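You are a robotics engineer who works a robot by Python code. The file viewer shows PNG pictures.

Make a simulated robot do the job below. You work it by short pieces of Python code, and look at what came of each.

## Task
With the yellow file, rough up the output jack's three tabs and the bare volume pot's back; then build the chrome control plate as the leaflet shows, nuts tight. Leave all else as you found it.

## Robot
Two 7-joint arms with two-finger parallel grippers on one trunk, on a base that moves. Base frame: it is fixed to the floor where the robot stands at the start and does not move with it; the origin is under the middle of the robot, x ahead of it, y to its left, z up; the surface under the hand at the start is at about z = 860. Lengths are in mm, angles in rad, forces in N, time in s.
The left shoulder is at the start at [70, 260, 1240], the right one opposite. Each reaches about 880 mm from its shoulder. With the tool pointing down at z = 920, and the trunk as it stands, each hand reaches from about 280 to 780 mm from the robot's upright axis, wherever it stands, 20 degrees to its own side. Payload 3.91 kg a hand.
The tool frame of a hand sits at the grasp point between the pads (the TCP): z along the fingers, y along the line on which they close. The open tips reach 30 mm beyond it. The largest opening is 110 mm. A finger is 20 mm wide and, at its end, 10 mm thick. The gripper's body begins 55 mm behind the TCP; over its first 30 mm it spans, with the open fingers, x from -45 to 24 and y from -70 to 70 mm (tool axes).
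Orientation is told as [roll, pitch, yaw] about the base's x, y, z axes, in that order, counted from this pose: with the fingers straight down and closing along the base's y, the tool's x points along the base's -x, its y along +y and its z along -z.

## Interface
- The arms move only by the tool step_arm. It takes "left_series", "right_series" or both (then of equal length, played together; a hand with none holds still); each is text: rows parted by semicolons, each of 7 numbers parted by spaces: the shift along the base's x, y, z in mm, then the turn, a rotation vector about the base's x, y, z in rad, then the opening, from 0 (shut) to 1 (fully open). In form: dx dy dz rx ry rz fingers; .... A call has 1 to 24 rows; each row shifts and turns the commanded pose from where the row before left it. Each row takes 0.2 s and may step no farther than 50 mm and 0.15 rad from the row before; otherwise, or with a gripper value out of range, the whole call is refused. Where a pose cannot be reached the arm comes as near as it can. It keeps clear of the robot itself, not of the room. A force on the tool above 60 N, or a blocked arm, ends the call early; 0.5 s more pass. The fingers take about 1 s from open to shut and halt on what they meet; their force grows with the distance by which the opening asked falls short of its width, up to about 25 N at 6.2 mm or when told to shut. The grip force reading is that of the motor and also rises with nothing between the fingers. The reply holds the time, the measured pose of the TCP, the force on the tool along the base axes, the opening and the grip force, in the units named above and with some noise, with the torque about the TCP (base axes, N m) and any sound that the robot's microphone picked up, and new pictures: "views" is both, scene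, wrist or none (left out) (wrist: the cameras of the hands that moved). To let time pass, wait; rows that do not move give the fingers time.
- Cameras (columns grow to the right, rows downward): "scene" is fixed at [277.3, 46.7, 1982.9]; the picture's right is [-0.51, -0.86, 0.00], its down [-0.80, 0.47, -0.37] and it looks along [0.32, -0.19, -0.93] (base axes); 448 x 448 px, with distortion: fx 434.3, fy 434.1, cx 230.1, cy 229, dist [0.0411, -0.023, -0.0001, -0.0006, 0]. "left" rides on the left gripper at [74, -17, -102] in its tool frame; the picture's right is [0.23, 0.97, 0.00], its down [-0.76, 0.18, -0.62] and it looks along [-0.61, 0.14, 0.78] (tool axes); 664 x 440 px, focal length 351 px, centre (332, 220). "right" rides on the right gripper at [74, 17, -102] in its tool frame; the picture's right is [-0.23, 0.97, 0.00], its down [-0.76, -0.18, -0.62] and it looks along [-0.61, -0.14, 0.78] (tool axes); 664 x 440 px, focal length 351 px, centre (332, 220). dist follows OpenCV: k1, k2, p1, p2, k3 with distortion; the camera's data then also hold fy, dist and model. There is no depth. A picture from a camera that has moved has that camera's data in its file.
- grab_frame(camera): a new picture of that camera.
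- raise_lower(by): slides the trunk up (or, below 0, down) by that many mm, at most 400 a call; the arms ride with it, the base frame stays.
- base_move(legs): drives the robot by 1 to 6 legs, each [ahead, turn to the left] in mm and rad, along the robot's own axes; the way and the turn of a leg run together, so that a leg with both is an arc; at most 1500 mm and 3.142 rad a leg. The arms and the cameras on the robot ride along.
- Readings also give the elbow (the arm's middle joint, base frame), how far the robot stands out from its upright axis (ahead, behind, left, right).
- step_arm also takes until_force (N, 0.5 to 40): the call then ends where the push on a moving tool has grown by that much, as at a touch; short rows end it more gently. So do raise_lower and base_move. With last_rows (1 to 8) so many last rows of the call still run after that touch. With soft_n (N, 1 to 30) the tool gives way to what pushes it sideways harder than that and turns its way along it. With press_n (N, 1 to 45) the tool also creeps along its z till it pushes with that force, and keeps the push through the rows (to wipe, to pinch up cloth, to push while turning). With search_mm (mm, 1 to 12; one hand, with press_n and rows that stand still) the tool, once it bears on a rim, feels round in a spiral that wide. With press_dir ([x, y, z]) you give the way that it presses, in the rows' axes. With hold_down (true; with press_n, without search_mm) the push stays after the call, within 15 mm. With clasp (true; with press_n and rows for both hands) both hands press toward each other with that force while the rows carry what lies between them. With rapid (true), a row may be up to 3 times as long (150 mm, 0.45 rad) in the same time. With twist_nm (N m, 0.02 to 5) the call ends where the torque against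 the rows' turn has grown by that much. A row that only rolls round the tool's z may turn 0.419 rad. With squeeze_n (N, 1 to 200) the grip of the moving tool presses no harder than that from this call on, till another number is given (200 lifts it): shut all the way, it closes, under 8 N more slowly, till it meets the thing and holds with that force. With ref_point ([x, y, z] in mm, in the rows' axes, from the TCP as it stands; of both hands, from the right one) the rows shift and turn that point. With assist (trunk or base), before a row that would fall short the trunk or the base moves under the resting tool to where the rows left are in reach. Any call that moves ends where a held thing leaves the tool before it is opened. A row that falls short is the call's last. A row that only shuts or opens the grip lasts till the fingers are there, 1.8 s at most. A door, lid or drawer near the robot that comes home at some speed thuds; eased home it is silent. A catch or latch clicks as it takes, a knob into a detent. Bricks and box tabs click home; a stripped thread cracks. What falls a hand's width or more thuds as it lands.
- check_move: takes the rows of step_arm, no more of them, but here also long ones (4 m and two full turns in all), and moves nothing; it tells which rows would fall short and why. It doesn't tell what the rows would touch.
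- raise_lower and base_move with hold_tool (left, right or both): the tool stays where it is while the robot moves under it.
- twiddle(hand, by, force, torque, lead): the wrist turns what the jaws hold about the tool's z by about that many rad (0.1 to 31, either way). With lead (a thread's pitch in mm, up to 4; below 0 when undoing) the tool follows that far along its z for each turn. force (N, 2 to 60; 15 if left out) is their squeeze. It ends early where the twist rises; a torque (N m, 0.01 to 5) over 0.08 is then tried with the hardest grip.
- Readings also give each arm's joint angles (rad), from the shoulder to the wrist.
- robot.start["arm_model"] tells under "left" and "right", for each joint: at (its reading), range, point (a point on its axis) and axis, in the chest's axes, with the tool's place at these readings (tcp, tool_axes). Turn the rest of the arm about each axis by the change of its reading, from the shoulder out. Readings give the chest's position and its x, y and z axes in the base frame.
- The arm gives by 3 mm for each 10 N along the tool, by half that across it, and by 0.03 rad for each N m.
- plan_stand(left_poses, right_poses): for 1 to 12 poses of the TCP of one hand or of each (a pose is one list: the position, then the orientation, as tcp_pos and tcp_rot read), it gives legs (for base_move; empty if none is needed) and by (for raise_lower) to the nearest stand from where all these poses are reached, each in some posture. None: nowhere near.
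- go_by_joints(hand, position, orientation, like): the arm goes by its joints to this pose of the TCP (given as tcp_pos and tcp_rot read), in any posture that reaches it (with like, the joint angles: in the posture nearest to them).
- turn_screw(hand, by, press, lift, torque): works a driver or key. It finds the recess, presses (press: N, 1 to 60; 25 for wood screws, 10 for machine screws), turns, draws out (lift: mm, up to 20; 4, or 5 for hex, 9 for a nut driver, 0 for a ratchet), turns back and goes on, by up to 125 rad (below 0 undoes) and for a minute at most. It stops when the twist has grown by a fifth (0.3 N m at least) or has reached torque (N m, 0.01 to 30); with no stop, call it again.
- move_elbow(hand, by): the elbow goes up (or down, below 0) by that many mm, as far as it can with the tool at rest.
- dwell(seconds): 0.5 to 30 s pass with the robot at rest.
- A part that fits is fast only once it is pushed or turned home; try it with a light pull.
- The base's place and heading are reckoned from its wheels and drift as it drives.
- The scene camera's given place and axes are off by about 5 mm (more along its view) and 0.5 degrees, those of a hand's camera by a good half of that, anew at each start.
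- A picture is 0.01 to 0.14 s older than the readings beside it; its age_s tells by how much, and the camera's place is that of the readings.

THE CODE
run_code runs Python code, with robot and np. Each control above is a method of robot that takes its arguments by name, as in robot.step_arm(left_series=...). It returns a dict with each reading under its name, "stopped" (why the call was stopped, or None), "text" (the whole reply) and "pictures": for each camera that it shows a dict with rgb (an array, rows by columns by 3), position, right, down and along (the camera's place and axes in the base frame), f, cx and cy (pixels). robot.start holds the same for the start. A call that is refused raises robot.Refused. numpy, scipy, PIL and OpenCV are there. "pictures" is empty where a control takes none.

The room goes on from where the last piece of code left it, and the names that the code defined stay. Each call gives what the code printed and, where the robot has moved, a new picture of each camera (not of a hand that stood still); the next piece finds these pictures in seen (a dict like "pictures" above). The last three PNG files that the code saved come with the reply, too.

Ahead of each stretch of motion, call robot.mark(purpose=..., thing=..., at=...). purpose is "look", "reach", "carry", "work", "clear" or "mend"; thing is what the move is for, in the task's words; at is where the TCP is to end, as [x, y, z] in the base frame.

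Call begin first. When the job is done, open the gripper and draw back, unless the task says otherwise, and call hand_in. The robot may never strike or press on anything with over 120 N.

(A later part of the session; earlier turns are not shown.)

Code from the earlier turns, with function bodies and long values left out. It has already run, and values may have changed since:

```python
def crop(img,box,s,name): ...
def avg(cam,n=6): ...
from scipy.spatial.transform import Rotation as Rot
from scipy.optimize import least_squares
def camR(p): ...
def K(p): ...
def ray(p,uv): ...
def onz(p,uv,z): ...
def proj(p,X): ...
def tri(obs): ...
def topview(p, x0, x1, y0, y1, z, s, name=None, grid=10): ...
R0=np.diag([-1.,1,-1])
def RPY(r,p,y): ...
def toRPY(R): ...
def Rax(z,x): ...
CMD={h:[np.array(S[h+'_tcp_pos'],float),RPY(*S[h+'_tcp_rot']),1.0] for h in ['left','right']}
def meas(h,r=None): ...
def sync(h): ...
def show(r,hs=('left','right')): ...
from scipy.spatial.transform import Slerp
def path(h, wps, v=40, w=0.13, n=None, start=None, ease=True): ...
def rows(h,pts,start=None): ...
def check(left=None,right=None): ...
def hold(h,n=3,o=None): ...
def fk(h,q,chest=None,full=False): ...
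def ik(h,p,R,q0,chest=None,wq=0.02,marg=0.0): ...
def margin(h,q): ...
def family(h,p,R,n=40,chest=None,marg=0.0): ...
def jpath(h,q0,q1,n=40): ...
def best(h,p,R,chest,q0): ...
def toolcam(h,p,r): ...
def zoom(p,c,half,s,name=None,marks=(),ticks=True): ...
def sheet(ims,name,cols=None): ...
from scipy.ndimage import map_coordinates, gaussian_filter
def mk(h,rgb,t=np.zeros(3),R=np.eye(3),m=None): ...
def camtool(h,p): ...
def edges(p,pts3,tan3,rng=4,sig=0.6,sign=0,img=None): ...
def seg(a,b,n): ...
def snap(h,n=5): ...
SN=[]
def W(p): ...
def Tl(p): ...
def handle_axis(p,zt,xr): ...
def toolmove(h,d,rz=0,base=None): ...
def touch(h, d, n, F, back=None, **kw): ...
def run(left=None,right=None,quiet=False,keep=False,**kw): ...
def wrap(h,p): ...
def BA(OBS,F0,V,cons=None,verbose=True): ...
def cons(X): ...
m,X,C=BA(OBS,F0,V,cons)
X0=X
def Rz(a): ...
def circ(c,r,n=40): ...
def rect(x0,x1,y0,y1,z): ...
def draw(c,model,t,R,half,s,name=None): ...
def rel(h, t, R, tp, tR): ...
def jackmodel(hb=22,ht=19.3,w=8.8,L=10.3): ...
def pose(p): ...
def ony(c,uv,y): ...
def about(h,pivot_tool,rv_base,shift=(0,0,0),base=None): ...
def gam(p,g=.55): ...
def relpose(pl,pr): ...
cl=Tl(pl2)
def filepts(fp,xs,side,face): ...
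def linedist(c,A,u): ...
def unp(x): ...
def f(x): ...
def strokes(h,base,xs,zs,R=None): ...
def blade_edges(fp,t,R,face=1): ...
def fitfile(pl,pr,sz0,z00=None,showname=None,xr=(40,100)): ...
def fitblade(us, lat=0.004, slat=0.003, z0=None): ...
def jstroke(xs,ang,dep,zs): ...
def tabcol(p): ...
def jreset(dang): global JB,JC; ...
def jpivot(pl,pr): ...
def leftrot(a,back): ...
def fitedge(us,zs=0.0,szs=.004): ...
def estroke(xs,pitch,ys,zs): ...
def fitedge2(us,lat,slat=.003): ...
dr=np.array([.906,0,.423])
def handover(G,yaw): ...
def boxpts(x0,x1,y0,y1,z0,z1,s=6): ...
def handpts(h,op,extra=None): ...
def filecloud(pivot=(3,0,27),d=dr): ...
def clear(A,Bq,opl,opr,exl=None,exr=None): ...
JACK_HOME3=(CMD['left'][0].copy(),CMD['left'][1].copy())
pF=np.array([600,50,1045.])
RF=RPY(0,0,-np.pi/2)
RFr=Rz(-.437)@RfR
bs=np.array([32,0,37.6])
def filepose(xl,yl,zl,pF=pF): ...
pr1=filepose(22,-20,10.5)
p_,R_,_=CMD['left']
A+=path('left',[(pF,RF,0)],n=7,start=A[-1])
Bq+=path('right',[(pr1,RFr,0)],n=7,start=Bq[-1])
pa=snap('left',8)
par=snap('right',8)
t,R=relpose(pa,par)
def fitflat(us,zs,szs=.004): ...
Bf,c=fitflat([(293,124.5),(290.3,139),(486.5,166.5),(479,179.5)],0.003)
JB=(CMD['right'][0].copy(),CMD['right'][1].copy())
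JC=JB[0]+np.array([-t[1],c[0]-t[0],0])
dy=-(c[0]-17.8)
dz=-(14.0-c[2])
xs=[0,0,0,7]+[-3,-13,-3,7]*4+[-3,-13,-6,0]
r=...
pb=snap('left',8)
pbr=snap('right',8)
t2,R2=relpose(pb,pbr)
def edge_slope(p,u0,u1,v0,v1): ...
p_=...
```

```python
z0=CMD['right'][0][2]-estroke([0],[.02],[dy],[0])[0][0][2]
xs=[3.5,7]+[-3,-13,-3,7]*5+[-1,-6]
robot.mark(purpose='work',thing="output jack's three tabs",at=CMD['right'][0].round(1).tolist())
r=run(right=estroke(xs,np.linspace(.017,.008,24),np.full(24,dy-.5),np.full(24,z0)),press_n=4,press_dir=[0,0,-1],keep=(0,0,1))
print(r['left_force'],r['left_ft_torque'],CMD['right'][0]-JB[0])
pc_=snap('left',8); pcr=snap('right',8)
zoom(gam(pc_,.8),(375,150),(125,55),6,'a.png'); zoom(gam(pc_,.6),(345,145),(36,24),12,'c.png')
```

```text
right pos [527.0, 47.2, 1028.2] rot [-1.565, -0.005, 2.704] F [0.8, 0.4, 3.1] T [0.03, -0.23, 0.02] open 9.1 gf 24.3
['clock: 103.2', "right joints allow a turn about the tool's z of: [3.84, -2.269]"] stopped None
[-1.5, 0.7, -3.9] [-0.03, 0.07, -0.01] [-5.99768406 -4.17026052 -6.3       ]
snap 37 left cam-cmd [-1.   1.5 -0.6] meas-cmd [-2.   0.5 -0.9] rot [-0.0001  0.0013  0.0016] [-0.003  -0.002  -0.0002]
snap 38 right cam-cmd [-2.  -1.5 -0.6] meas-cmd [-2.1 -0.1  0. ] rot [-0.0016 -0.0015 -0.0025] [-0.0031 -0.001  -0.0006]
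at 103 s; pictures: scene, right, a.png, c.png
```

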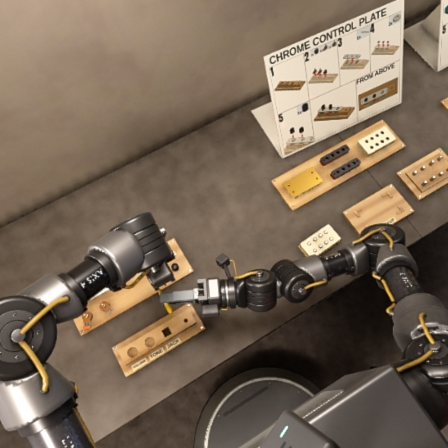

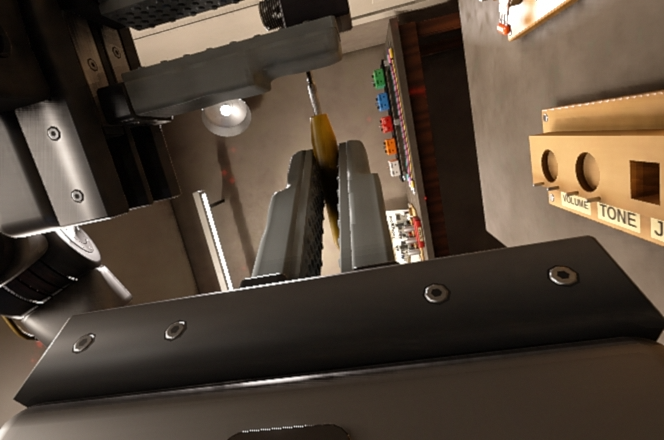

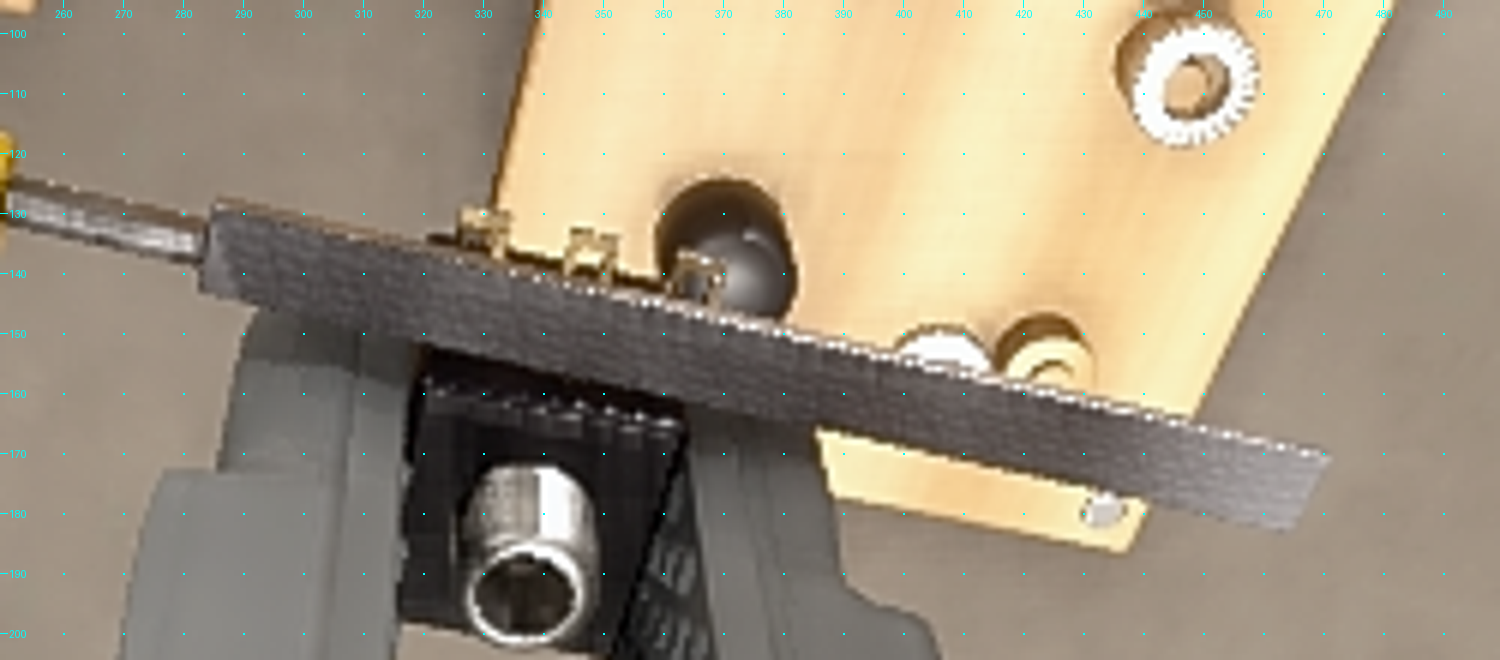

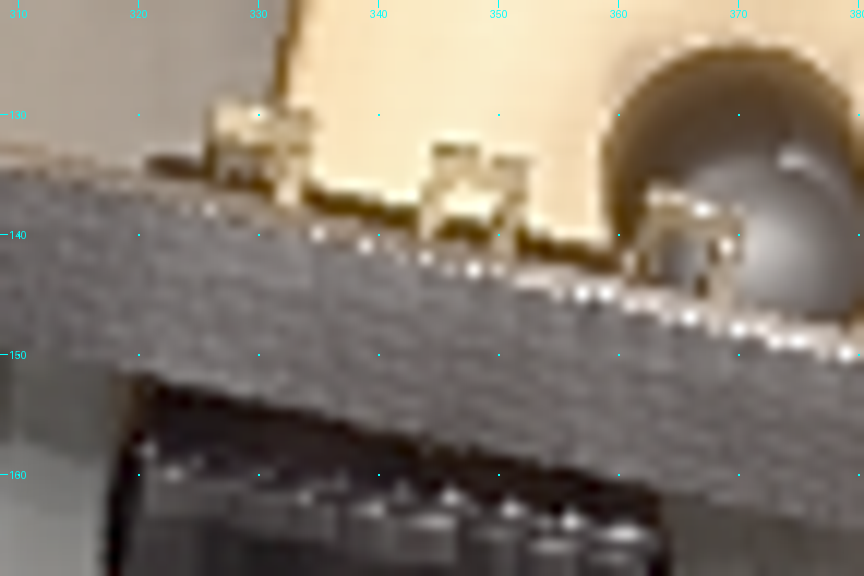

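```python
p,R,_=CMD['right']
Bq=[(p+[0,1,3],R,0),(p+[-6,3,5.5],R,0),(p+[-26,3,5.5],R,0),(p+[-52,3,5.5],R,0),(p+[-68,3,5.5],R,0)]
robot.mark(purpose='clear',thing="output jack's three tabs",at=Bq[-1][0].round(1).tolist())
r=run(right=Bq)
pd=snap('left',8)
zoom(gam(pd,.7),(345,150),(36,30),14,'c.png')
def tabcol2(p,dx=0):
    out=[]
    for y in (-6.4,0,6.4):
        P_=np.array([[xx+dx,y-.3+dy_,16.7] for xx in (14,15,16,17) for dy_ in (-.6,0,.6)])
        uv=proj(cl,P_); out.append([map_coordinates(p['rgb'][...,c].astype(float),[uv[:,1],uv[:,0]],order=1).mean().round(0) for c in range(3)])
    return np.array(out).tolist()
print(tabcol2(pd))
```

```text
right pos [457.6, 50.3, 1036.1] rot [-1.565, -0.005, 2.702] F [-0.9, 0.4, 0.5] T [0.01, 0.02, 0.0] open 9.0 gf 24.6
['clock: 104.6', "right joints allow a turn about the tool's z of: [3.84, -1.92]"] stopped None
snap 39 left cam-cmd [-1.9  0.1  0.2] meas-cmd [-2.6 -0.9  1.3] rot [ 0.0012 -0.0027  0.    ] [-0.001  -0.003  -0.0002]
[[143.0, 114.0, 72.0], [128.0, 101.0, 62.0], [147.0, 119.0, 78.0]]
at 105 s; pictures: scene, right, c.png
```

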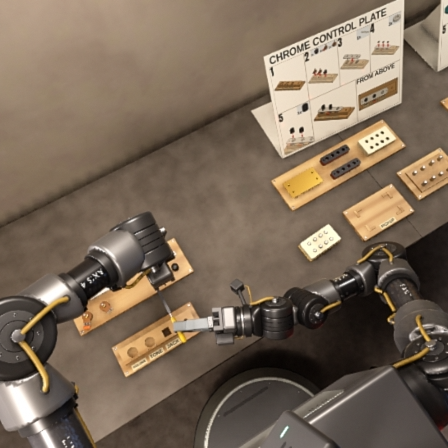

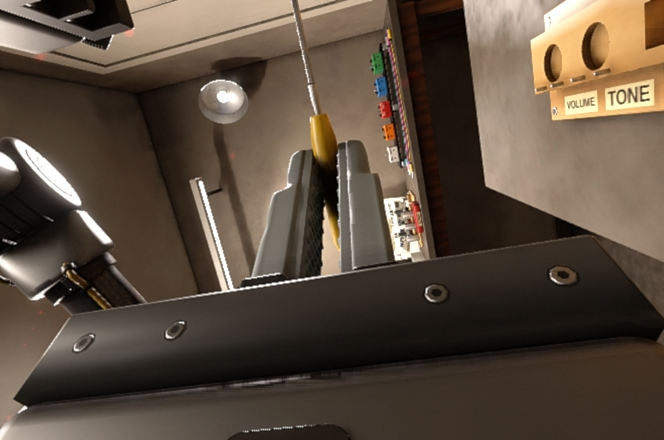

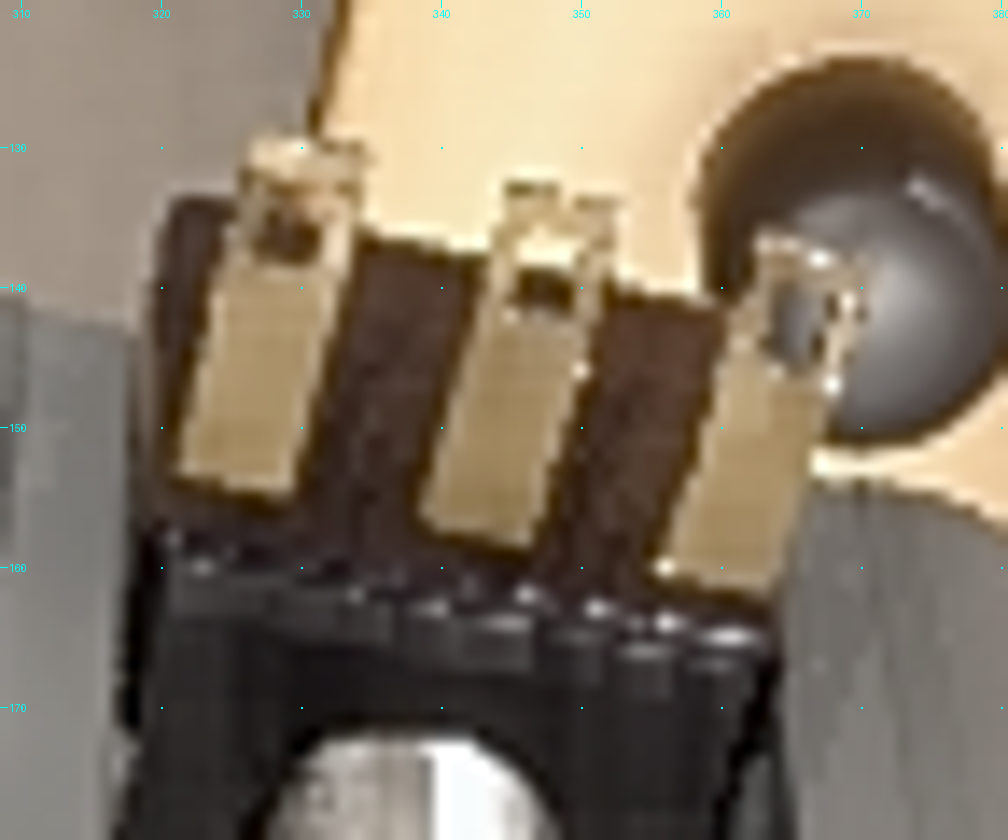

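```python
q,Q,_=CMD['left']; jh,Rjh=JACK_HOME3
A=path('left',[(q+[24,6,0],Q,0),(np.array([632,110,1005.]),RPY(0,0,-.85),0),(jh+[0,0,28],Rjh,0),(jh+[0,0,5],Rjh,0)],n=16)
Bq=path('right',[(np.array([440,5,1025.]),RFr,0)],n=6)
clear(A,Bq,17,9,exr=filecloud((3,0,24))); check(left=A,right=Bq+[Bq[-1]]*(len(A)-len(Bq)))
robot.mark(purpose='carry',thing='output jack',at=jh.round(1).tolist())
r=run(left=A,right=Bq)
p_,R_,_=CMD['left']
r=run(left=[(p_+[0,0,-1.2*(i+1)],R_,0) for i in range(8)],until_force=2.5,keep=(0,0,1))
pj=snap('left'); print(tabcol2(pj))
zoom(pj,(560,190),(100,70),7,'a.png'); zoom(pj,(345,150),(36,30),10,'b.png')
```

```text
gap [18, 30, 39, 52, 62, 60, 58, 56, 55, 55, 56, 56, 57, 59, 61, 66] lowest [880 955]
every row is in reach
left pos [628.0, 136.7, 910.1] rot [0.001, -0.005, -0.177] F [0.2, 0.5, 0.2] T [0.02, 0.0, 0.02] open 16.9 gf 25.3
right pos [439.0, 4.5, 1023.6] rot [-1.565, -0.005, 2.704] F [0.0, -0.5, -0.1] T [0.01, -0.01, 0.0] open 9.0 gf 25.0
['clock: 108.3', "left joints allow a turn about the tool's z of: [5.934, -0.349]", "right joints allow a turn about the tool's z of: [4.014, -1.92]"] stopped None
left pos [628.5, 136.3, 904.7] rot [0.0, 0.001, -0.171] F [1.6, 0.4, -0.1] T [0.0, -0.03, -0.01] open 16.9 gf 24.7
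['clock: 110.2', "left joints allow a turn about the tool's z of: [5.934, -0.349]", "stopped in row 7 (left hand): the force on the tool changed by as much as was asked; the commanded pose now lies on the row's line, as far along as the tool got"] stopped stopped in row 7 (left hand): the force on the tool changed by as much as was asked; the commanded pose now lies on the row's line, as far along as the tool got
snap 40 left cam-cmd [-0.8  0.1  1.7] meas-cmd [-1.5  1.1  0. ] rot [0.0072 0.0001 0.0014] [0.0049 0.0008 0.0007]
[[151.0, 121.0, 76.0], [152.0, 122.0, 75.0], [160.0, 130.0, 85.0]]
at 110 s; pictures: scene, right, left, a.png, b.png
```

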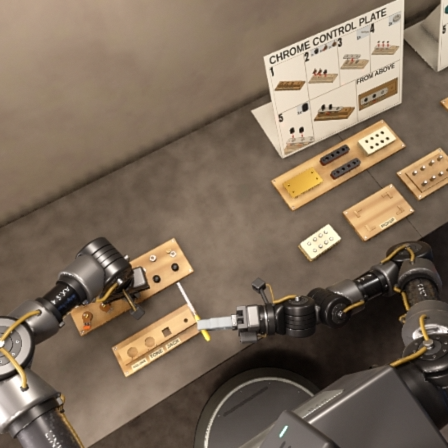

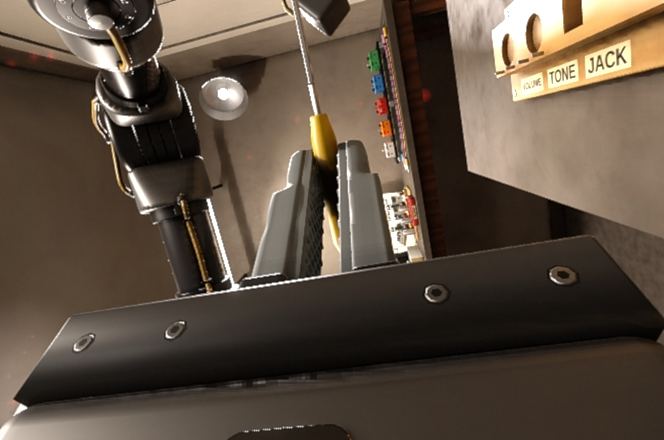

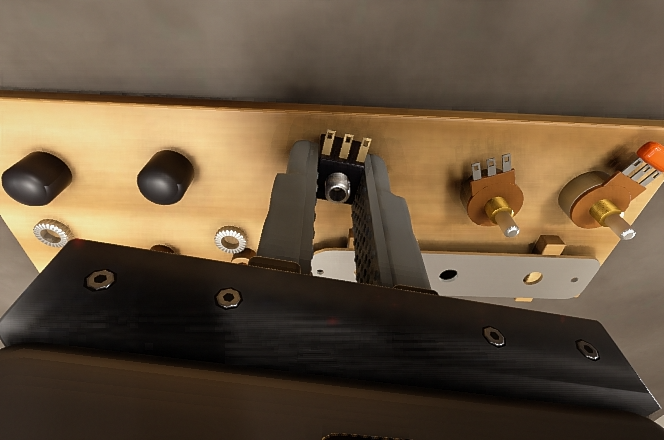

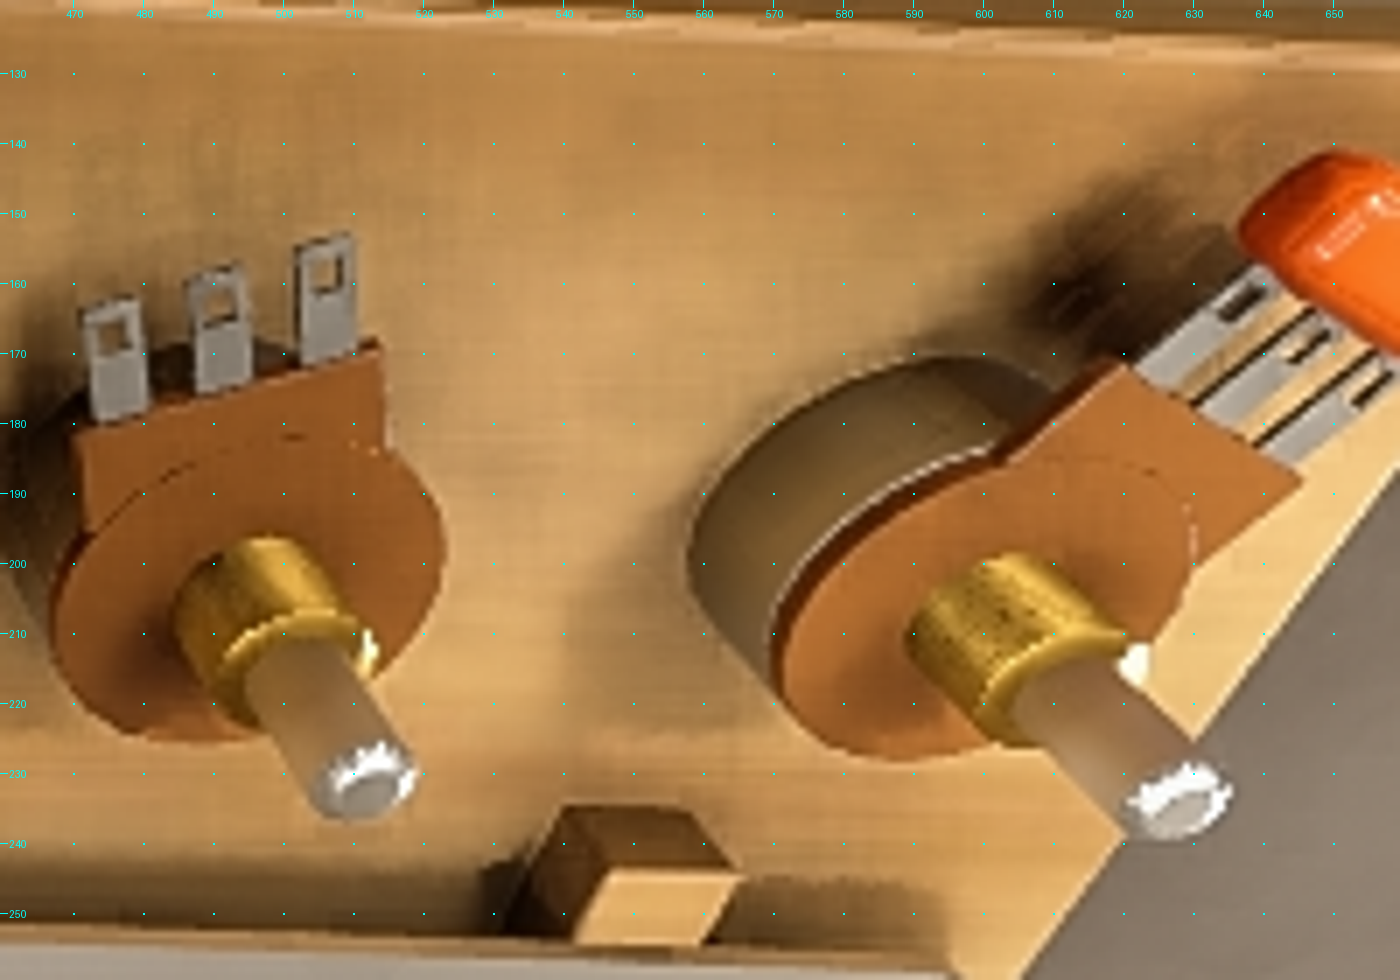

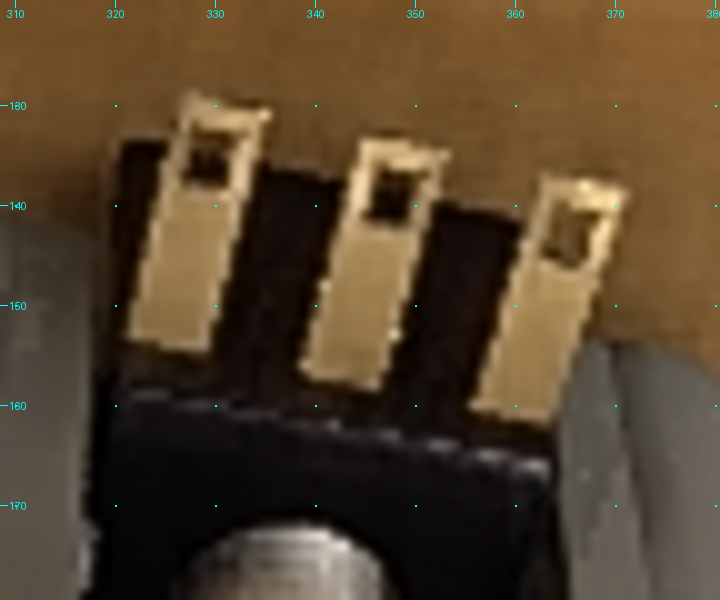

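```python
def potmodel(rc=12,hc=10.5,hw=12,hb=20,hs=31.7,we=9,xe=15.5,xl=22.5,rb=4.7):
    M=[circ((0,0,0),rc),circ((0,0,hw),rc),rect(-xe,-8,-we,we,hw),circ((0,0,hw),rb),circ((0,0,hb),rb),circ((0,0,hs),3)]
    for y in (-6.4,0,6.4): M.append(rect(-xl,-xe,y-1.7,y+1.7,hw-.7))
    return M
tj_,Rj_=pose(pj); cj=mk('left',pj['rgb'],tj_,Rj_)
print(tj_,onz(cj,(511.5,231.7),899.7),onz(cj,(627.8,234.3),899.7))
def est(c,top,e1,e2,zw=880):
    a=onz(c,top,899.7); p1=onz(c,e1,zw);p2=onz(c,e2,zw); d=p2-p1; yaw=np.arctan2(-d[0],d[1]); m_=Rz(-yaw)@((p1+p2)/2-a)
    print(a.round(2),round(yaw,3),np.linalg.norm(d).round(1),m_.round(2)); return np.array([a[0],a[1],868]),yaw
tv,yv=est(cj,(511.5,231.7),(470.5,182),(514,169)); tt,yt=est(cj,(627.8,234.3),(620,171.3),(645.7,188.3))
sheet([draw(cj,potmodel(),tv,Rz(yv),50,7),draw(cj,potmodel(),tt,Rz(yt),50,7),draw(C['L3'][0],potmodel(),np.r_[X0['vs'][:2],868],Rz(yv),50,7),draw(C['L3'][0],potmodel(),np.r_[X0['ts'][:2],868],Rz(yt),50,7)],'a.png',2)
```

```text
[628.88869176 135.77909785 905.54286168] [640.2801807  207.86611767 899.7       ] [639.02849433 255.70027452 899.7       ]
[640.28 207.87 899.7 ] 0.423 17.8 [-15.14   0.58 -19.7 ]
[639.03 255.7  899.7 ] -0.444 17.7 [-15.86   0.67 -19.7 ]
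at 110 s; pictures: a.png
```

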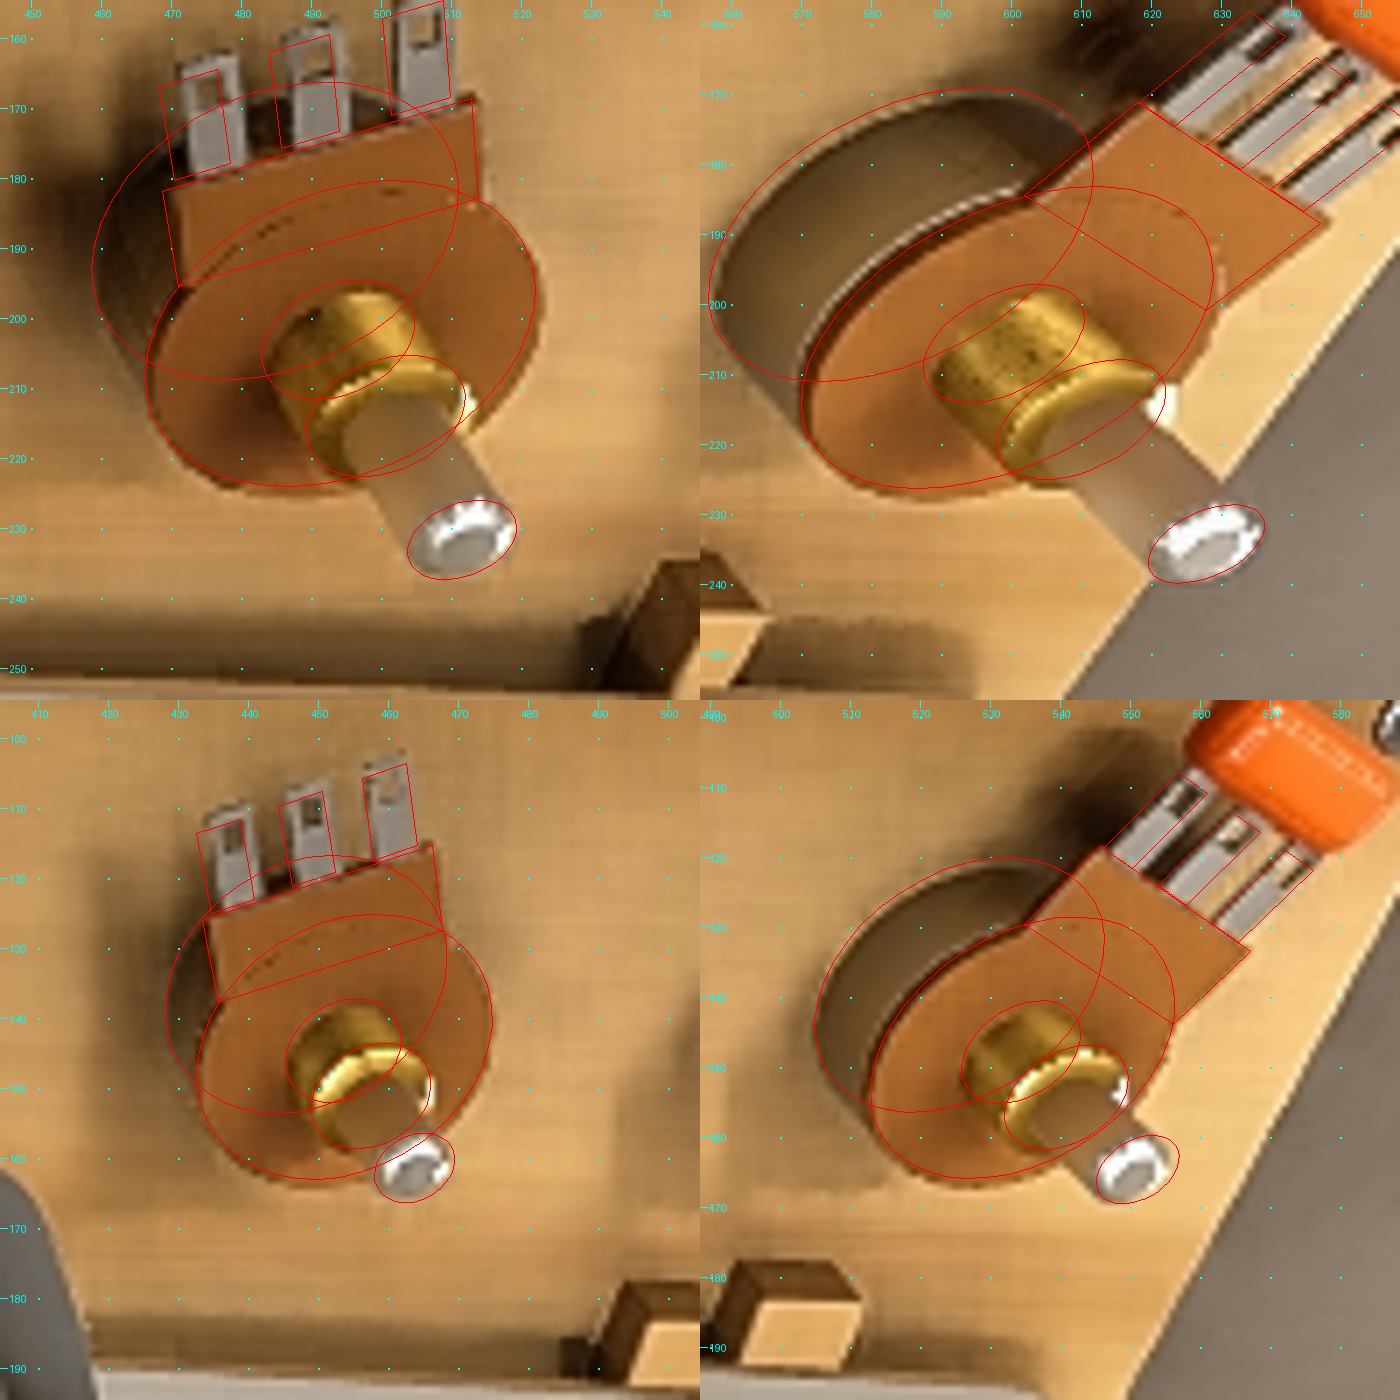

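```python
JACK_SET=(cj,tj_,Rj_)
p_,R_,_=CMD['left']; OFF=np.array([-1.0,.5,.5])   # actual minus commanded, running estimate
Rv=RPY(0,0,yv-np.pi/2); pv_=np.array([tv[0],tv[1],926.])-OFF
A=[(p_,R_,.26),(p_,R_,.26)]
A+=path('left',[(p_+[0,2,34],R_,.26),(np.array([635,175,952.]),RPY(0,0,-.7),.25),(pv_+[0,0,16],Rv,.23),(pv_,Rv,.22)],v=24,start=A[-1])
clear(A,[CMD['right']],28,9,exr=filecloud((3,0,24))); check(left=A)
robot.mark(purpose='reach',thing='volume pot',at=(pv_-[0,0,15]).round(1).tolist())
r=run(left=A)
p=snap('left')
def potmodel(rc=12,hc=10.5,hw=12.6,hb=20.5,hs=31.8,we=9,xe=15.7,xl=23,rb=4.7):
    M=[circ((0,0,0),rc),circ((0,0,hw),rc),rect(-xe,-8,-we,we,hw),circ((0,0,hw),rb),circ((0,0,hb),rb),circ((0,0,hs),3)]
    for y in (-6.2,0,6.2): M.append(rect(-xl,-xe,y-1.7,y+1.7,hw-.7))
    return M
draw(Tl(p),potmodel(),np.array([0,0,58.]),R0@Rz(np.pi/2),60,9,'a.png')
```

```text
gap [69, 69, 64, 61, 63, 71, 83, 92, 96, 101, 109, 117, 119, 120] lowest [874 955]
every row is in reach
left pos [639.9, 208.6, 926.1] rot [0.004, 0.0, -1.143] F [-0.1, -0.1, 0.5] T [-0.02, 0.01, 0.01] open 24.5 gf 0.0
['clock: 113.8', "left joints allow a turn about the tool's z of: [4.712, -1.396]"] stopped None
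snap 41 left cam-cmd [-1.1  1.   1.3] meas-cmd [-1.4  1.2  0.6] rot [ 0.0034 -0.0025  0.0064] [ 0.0017 -0.0036  0.0052]
at 114 s; pictures: scene, left, a.png
```

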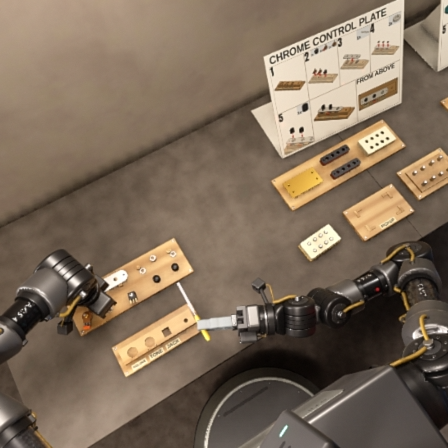

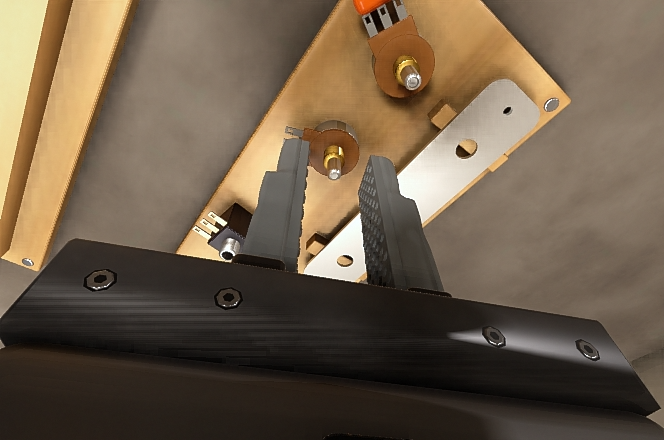

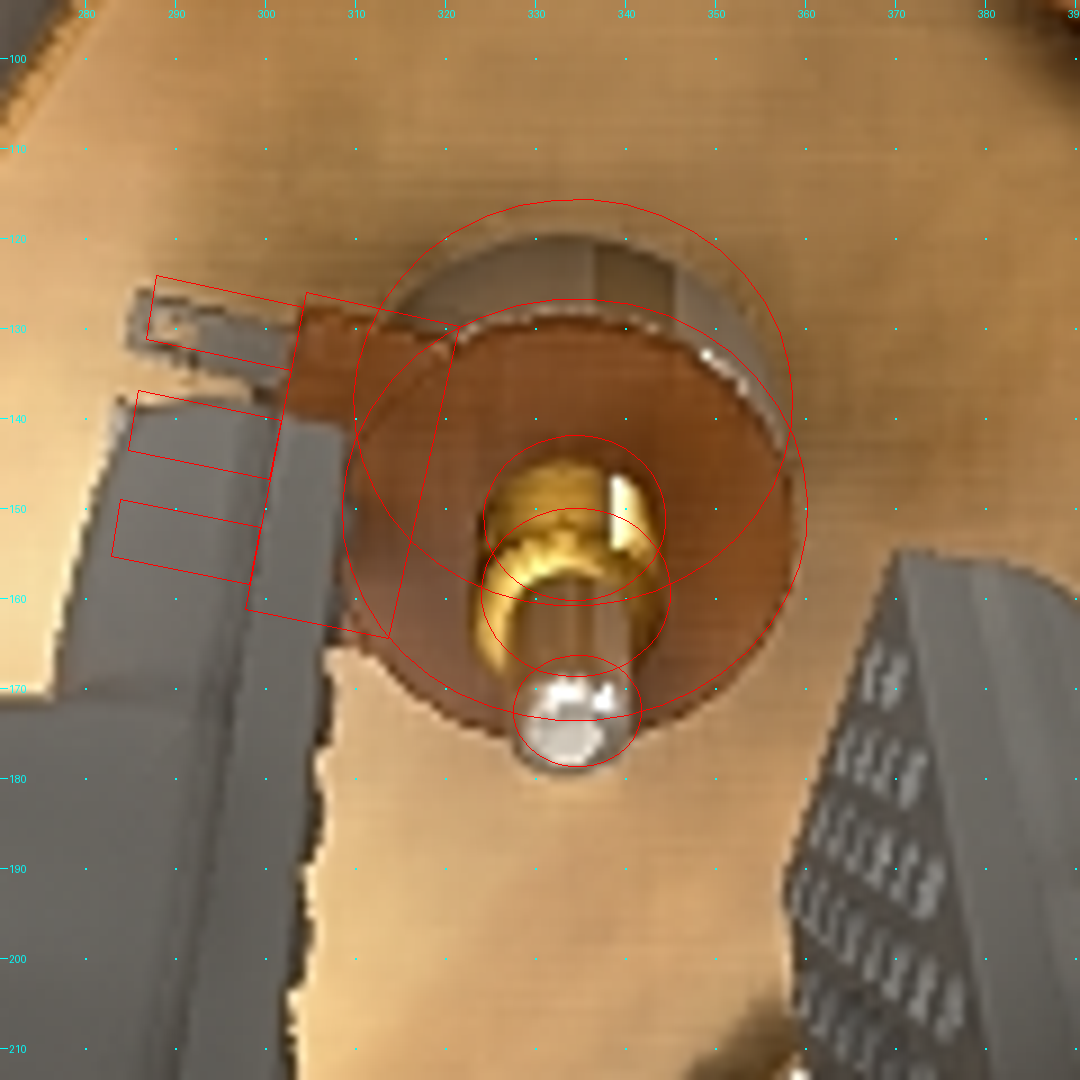

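```python
pc,Rc=toolmove('left',(-1.0,-.2,10))
r=run(left=path('left',[(pc,Rc,.15)],n=3),quiet=True)
p_,R_,o_=CMD['left']
r=run(left=[(p_+[0,0,-1.1*(i+1)],R_,o_) for i in range(8)],until_force=2.0,keep=(0,0,1))
print(CMD['left'][0]-p_)
p=snap('left')
r=run(left=hold('left',2,0.0))
VOL_PICK=(CMD['left'][0].copy(),CMD['left'][1].copy())
pg_=snap('left')
sheet([draw(Tl(q),potmodel(),np.array([0,0,42.6]),R0@Rz(np.pi/2),50,7) for q in (p,pg_)],'a.png')
```

```text
left pos [639.3, 207.0, 913.3] rot [0.004, 0.0, -1.145] F [-0.6, -0.1, 0.6] T [0.04, 0.02, 0.0] open 16.7 gf 0.5
['clock: 116.2', "left joints allow a turn about the tool's z of: [4.712, -1.396]", "stopped in row 4 (left hand): the force on the tool changed by as much as was asked; the commanded pose now lies on the row's line, as far along as the tool got"] stopped stopped in row 4 (left hand): the force on the tool changed by as much as was asked; the commanded pose now lies on the row's line, as far along as the tool got
[ 0.   0.  -2.2]
snap 42 left cam-cmd [0.1 0.6 0.4] meas-cmd [-2.2  0.6  0. ] rot [ 0.0043 -0.0024  0.0037] [ 0.0016 -0.0036  0.0032]
left pos [639.4, 207.0, 913.4] rot [0.004, 0.0, -1.145] F [-0.2, -0.2, 0.9] T [0.0, -0.01, 0.05] open 7.6 gf 25.0
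['clock: 117.0', "left joints allow a turn about the tool's z of: [4.712, -1.396]"] stopped None
snap 43 left cam-cmd [0.2 0.6 0.5] meas-cmd [-2.1  0.6  0.1] rot [ 0.0042 -0.0019  0.0036] [ 0.0016 -0.0036  0.0032]
at 117 s; pictures: scene, left, a.png
```

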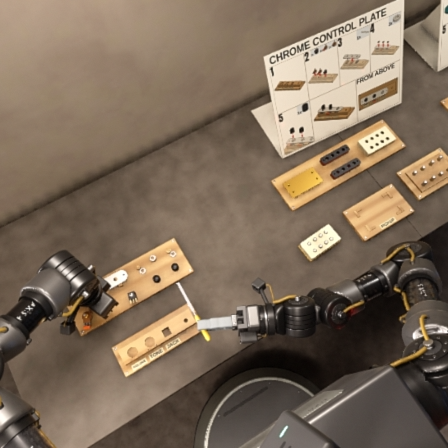

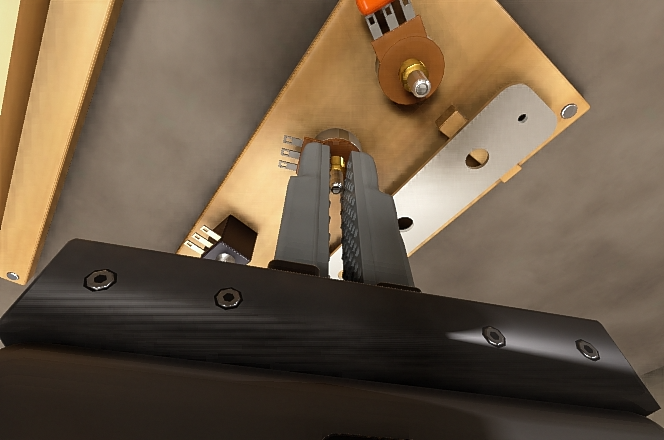

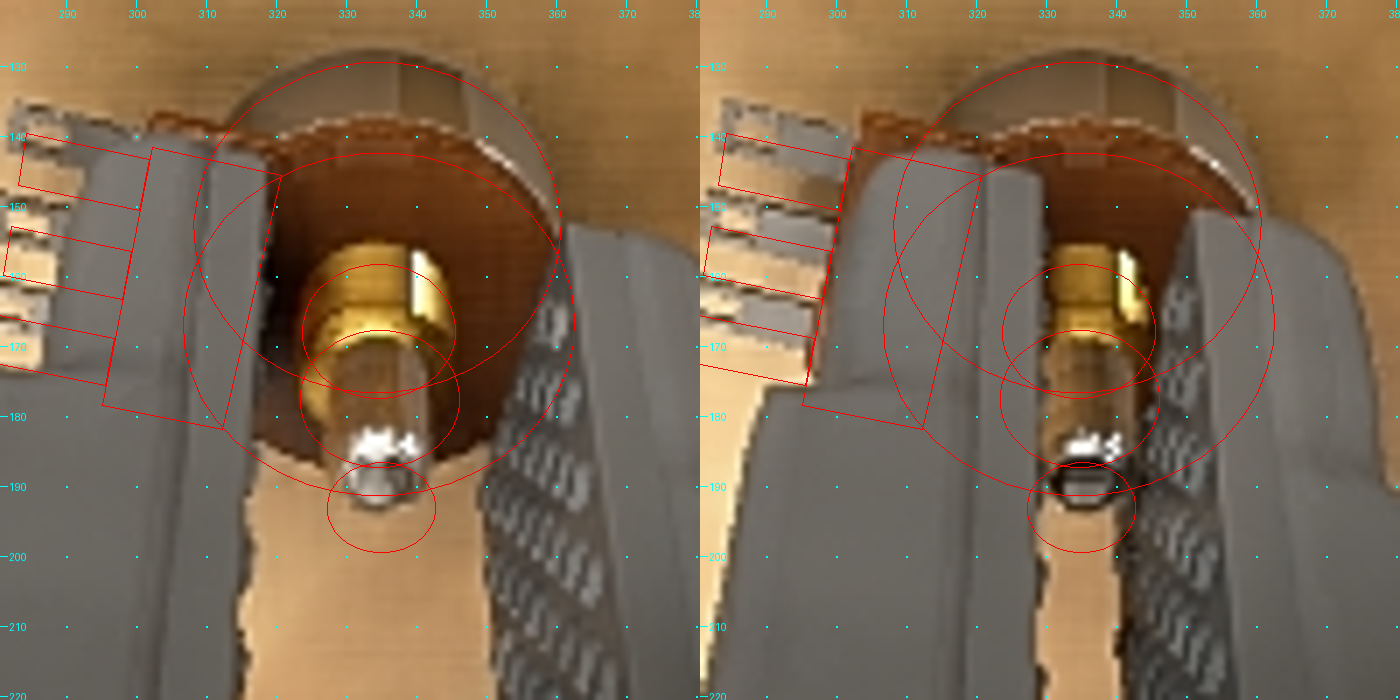

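```python
def fitcircles(c,circs,x0,par,angs=None,iters=(4,2.5,1.5),pri=None,verbose=True):
    # circs(x) -> list of (centre, radius, a0, a1) horizontal arcs in the camera's frame; edge fit
    x=np.array(x0,float)
    def sample(x):
        P_=[];T_=[]
        for cc,rr,a0,a1 in circs(x):
            a_=np.linspace(a0,a1,max(4,int(abs(a1-a0)*rr/1.0)))
            P_.append(np.array(cc)+rr*np.c_[np.cos(a_),np.sin(a_),0*a_]);T_.append(np.c_[-np.sin(a_),np.cos(a_),0*a_])
        return P_,T_
    ns=[len(q) for q in sample(x)[0]]
    def sample(x):
        P_=[];T_=[]
        for n_,(cc,rr,a0,a1) in zip(ns,circs(x)):
            a_=np.linspace(a0,a1,n_)
            P_.append(np.array(cc)+rr*np.c_[np.cos(a_),np.sin(a_),0*a_]);T_.append(np.c_[-np.sin(a_),np.cos(a_),0*a_])
        return np.vstack(P_),np.vstack(T_)
    for rg in iters:
        P_,T_=sample(x); E,N,Wt=edges(c,P_,T_,rng=rg); w=np.clip(Wt/12,0,1)
        f=lambda y:np.r_[((proj(c,sample(y)[0])-E)*N).sum(1)*w/.4,(y-np.array(x0))/np.array(par)]
        s=least_squares(f,x,loss='soft_l1'); x=s.x
    sd=np.sqrt(np.diag(np.linalg.inv(s.jac.T@s.jac)))
    if verbose: print(x.round(2),sd.round(2),'rms',np.sqrt(np.mean((s.fun[:-len(x)]*.4)**2)).round(2))
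    return x,E
def potc(x): return [((x[0],x[1],x[2]-.4),11.8,-.8,1.0),((x[0],x[1],x[2]-12.6),11.8,2.6,3.7),((x[0],x[1],x[2]-12.6),4.7,-1.2,1.2),((x[0],x[1],x[2]-31),3.0,2,4.3)]
x,E=fitcircles(Tl(SN[42]),potc,(0,0,45.4),(3,3,4))
x1,E1=fitcircles(Tl(SN[41]),potc,(-1,0,58),(3,3,4))
sheet([zoom(SN[42],(335,165),45,8,marks=list(E)),draw(Tl(SN[42]),potmodel(),x,R0@Rz(np.pi/2),45,8)],'a.png')
```

```text
[-0.58 -0.07 46.55] [0.24 0.1  0.51] rms 0.56
[-1.51 -0.27 57.55] [0.23 0.09 0.5 ] rms 0.44
at 117 s; pictures: a.png
```

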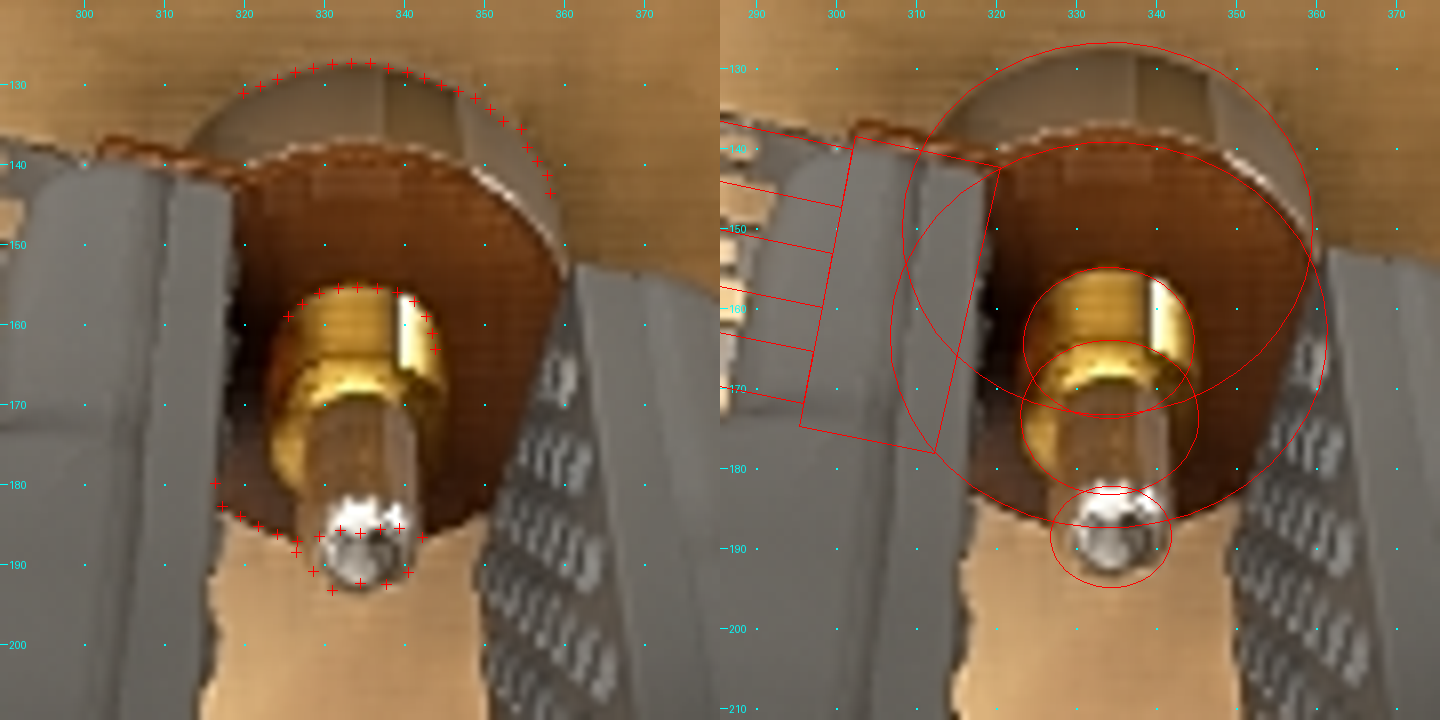

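```python
p_,R_,_=CMD['left']
robot.mark(purpose='mend',thing='volume pot',at=(p_-[0,0,3]).round(1).tolist())
r=run(left=[(p_,R_,.13),(p_,R_,.13)],quiet=True)
r=run(left=[(p_+[0,0,-1.0*(i+1)],R_,.13) for i in range(6)],until_force=3.5,keep=(0,0,1))
print(CMD['left'][0]-p_)
r=run(left=hold('left',3,0.0))
VOL_PICK=(CMD['left'][0].copy(),CMD['left'][1].copy())
pg_=snap('left')
draw(Tl(pg_),potmodel(),np.array([0,0,42.6]),R0@Rz(np.pi/2),50,9,'a.png')
```

```text
left pos [639.1, 207.1, 913.3] rot [0.002, 0.002, -1.145] F [1.2, -0.2, 0.4] T [0.01, 0.0, 0.02] open 14.5 gf 0.1
['clock: 119.0', "left joints allow a turn about the tool's z of: [4.712, -1.396]", "stopped in row 4 (left hand): the force on the tool changed by as much as was asked; the commanded pose now lies on the row's line, as far along as the tool got"] stopped stopped in row 4 (left hand): the force on the tool changed by as much as was asked; the commanded pose now lies on the row's line, as far along as the tool got
[0. 0. 0.]
left pos [639.1, 207.0, 913.5] rot [0.002, 0.002, -1.145] F [-0.9, 0.1, 1.4] T [-0.03, 0.0, 0.0] open 7.7 gf 25.4
['clock: 119.9', "left joints allow a turn about the tool's z of: [4.712, -1.396]"] stopped None
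snap 44 left cam-cmd [-0.2  0.6  0.6] meas-cmd [-2.4  0.6  0.2] rot [ 0.0043 -0.0015  0.0036] [ 0.0026 -0.001   0.0032]
at 120 s; pictures: scene, a.png
```

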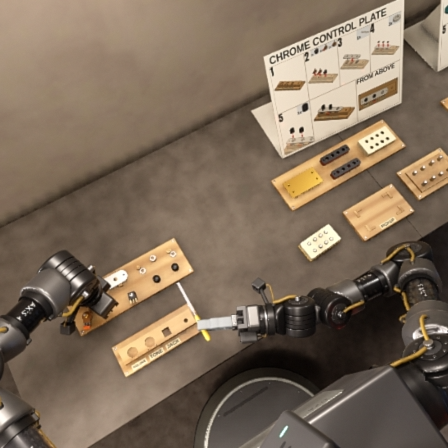

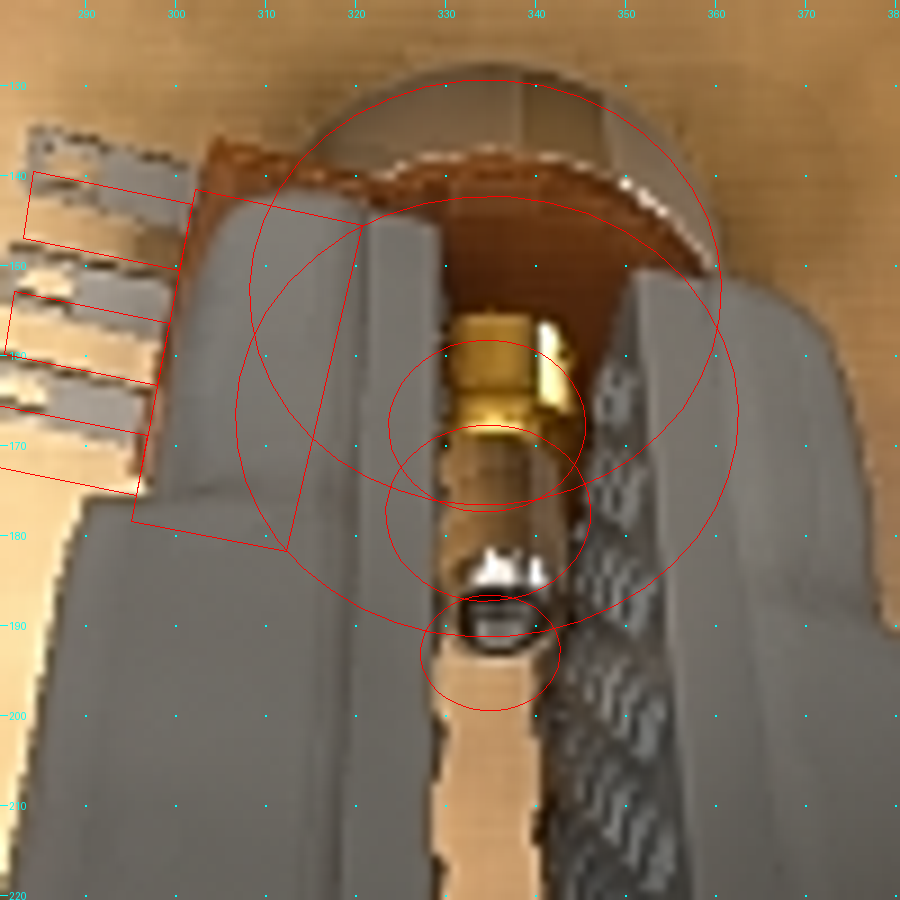

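```python
print(proj(cl,[[10,3.85,30],[10,3.85,33]]))
pF=np.array([600,60,1060.])
prv=filepose(0,-18,46.3+45,pF)
p_,R_,_=CMD['left']
A=path('left',[(p_+[0,0,40],R_,0),(np.array([628,140,1035.]),RPY(0,0,-1.4),0),(pF,RF,0)],n=12)
Bq=[tuple(CMD['right'])]*3+path('right',[(np.array([470,12,985.]),RFr,0),(prv,RFr,0)],n=11)
potcloud=boxpts(-12,12,-23,12,30,46,4)
clear(A,Bq,8,9,exl=potcloud,exr=filecloud((3,0,24))); check(left=A+[A[-1]]*2,right=Bq); print(prv)
robot.mark(purpose='carry',thing='volume pot and yellow file',at=pF.tolist())
r=run(left=A,right=Bq)
pe=snap('left',8); per=snap('right',8)
zoom(gam(per,.55),(200,70),(55,45),10,'a.png'); zoom(gam(pe,.8),(350,140),(100,70),6,'b.png')
```

```text
[[349.25171357 149.25687074]
 [348.96696191 145.94696282]]
gap [119, 118, 117, 110, 105, 107, 102, 81, 62, 48, 42, 44, 39, 35] lowest [877 898]
every row is in reach
[537.09399095  39.47659016 968.7       ]
left pos [596.5, 62.5, 1063.5] rot [0.003, 0.001, -1.567] F [-0.2, 0.3, 0.0] T [-0.02, -0.01, 0.0] open 7.7 gf 25.3
right pos [534.7, 39.4, 968.1] rot [-1.565, -0.005, 2.704] F [-0.6, 0.3, 0.3] T [0.02, 0.0, 0.02] open 9.0 gf 25.4
['clock: 123.1', "left joints allow a turn about the tool's z of: [4.712, -1.396]", "right joints allow a turn about the tool's z of: [4.014, -2.269]"] stopped None
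snap 45 left cam-cmd [-2.2  2.9  3.2] meas-cmd [-3.5  2.5  3.5] rot [ 0.0006 -0.0006  0.0042] [ 0.001  -0.003   0.0038]
snap 46 right cam-cmd [-3.2 -1.9 -2.1] meas-cmd [-2.4 -0.1 -0.6] rot [-0.0004  0.0071 -0.0008] [-0.0031  0.007  -0.0006]
at 123 s; pictures: scene, right, left, a.png, b.png
```

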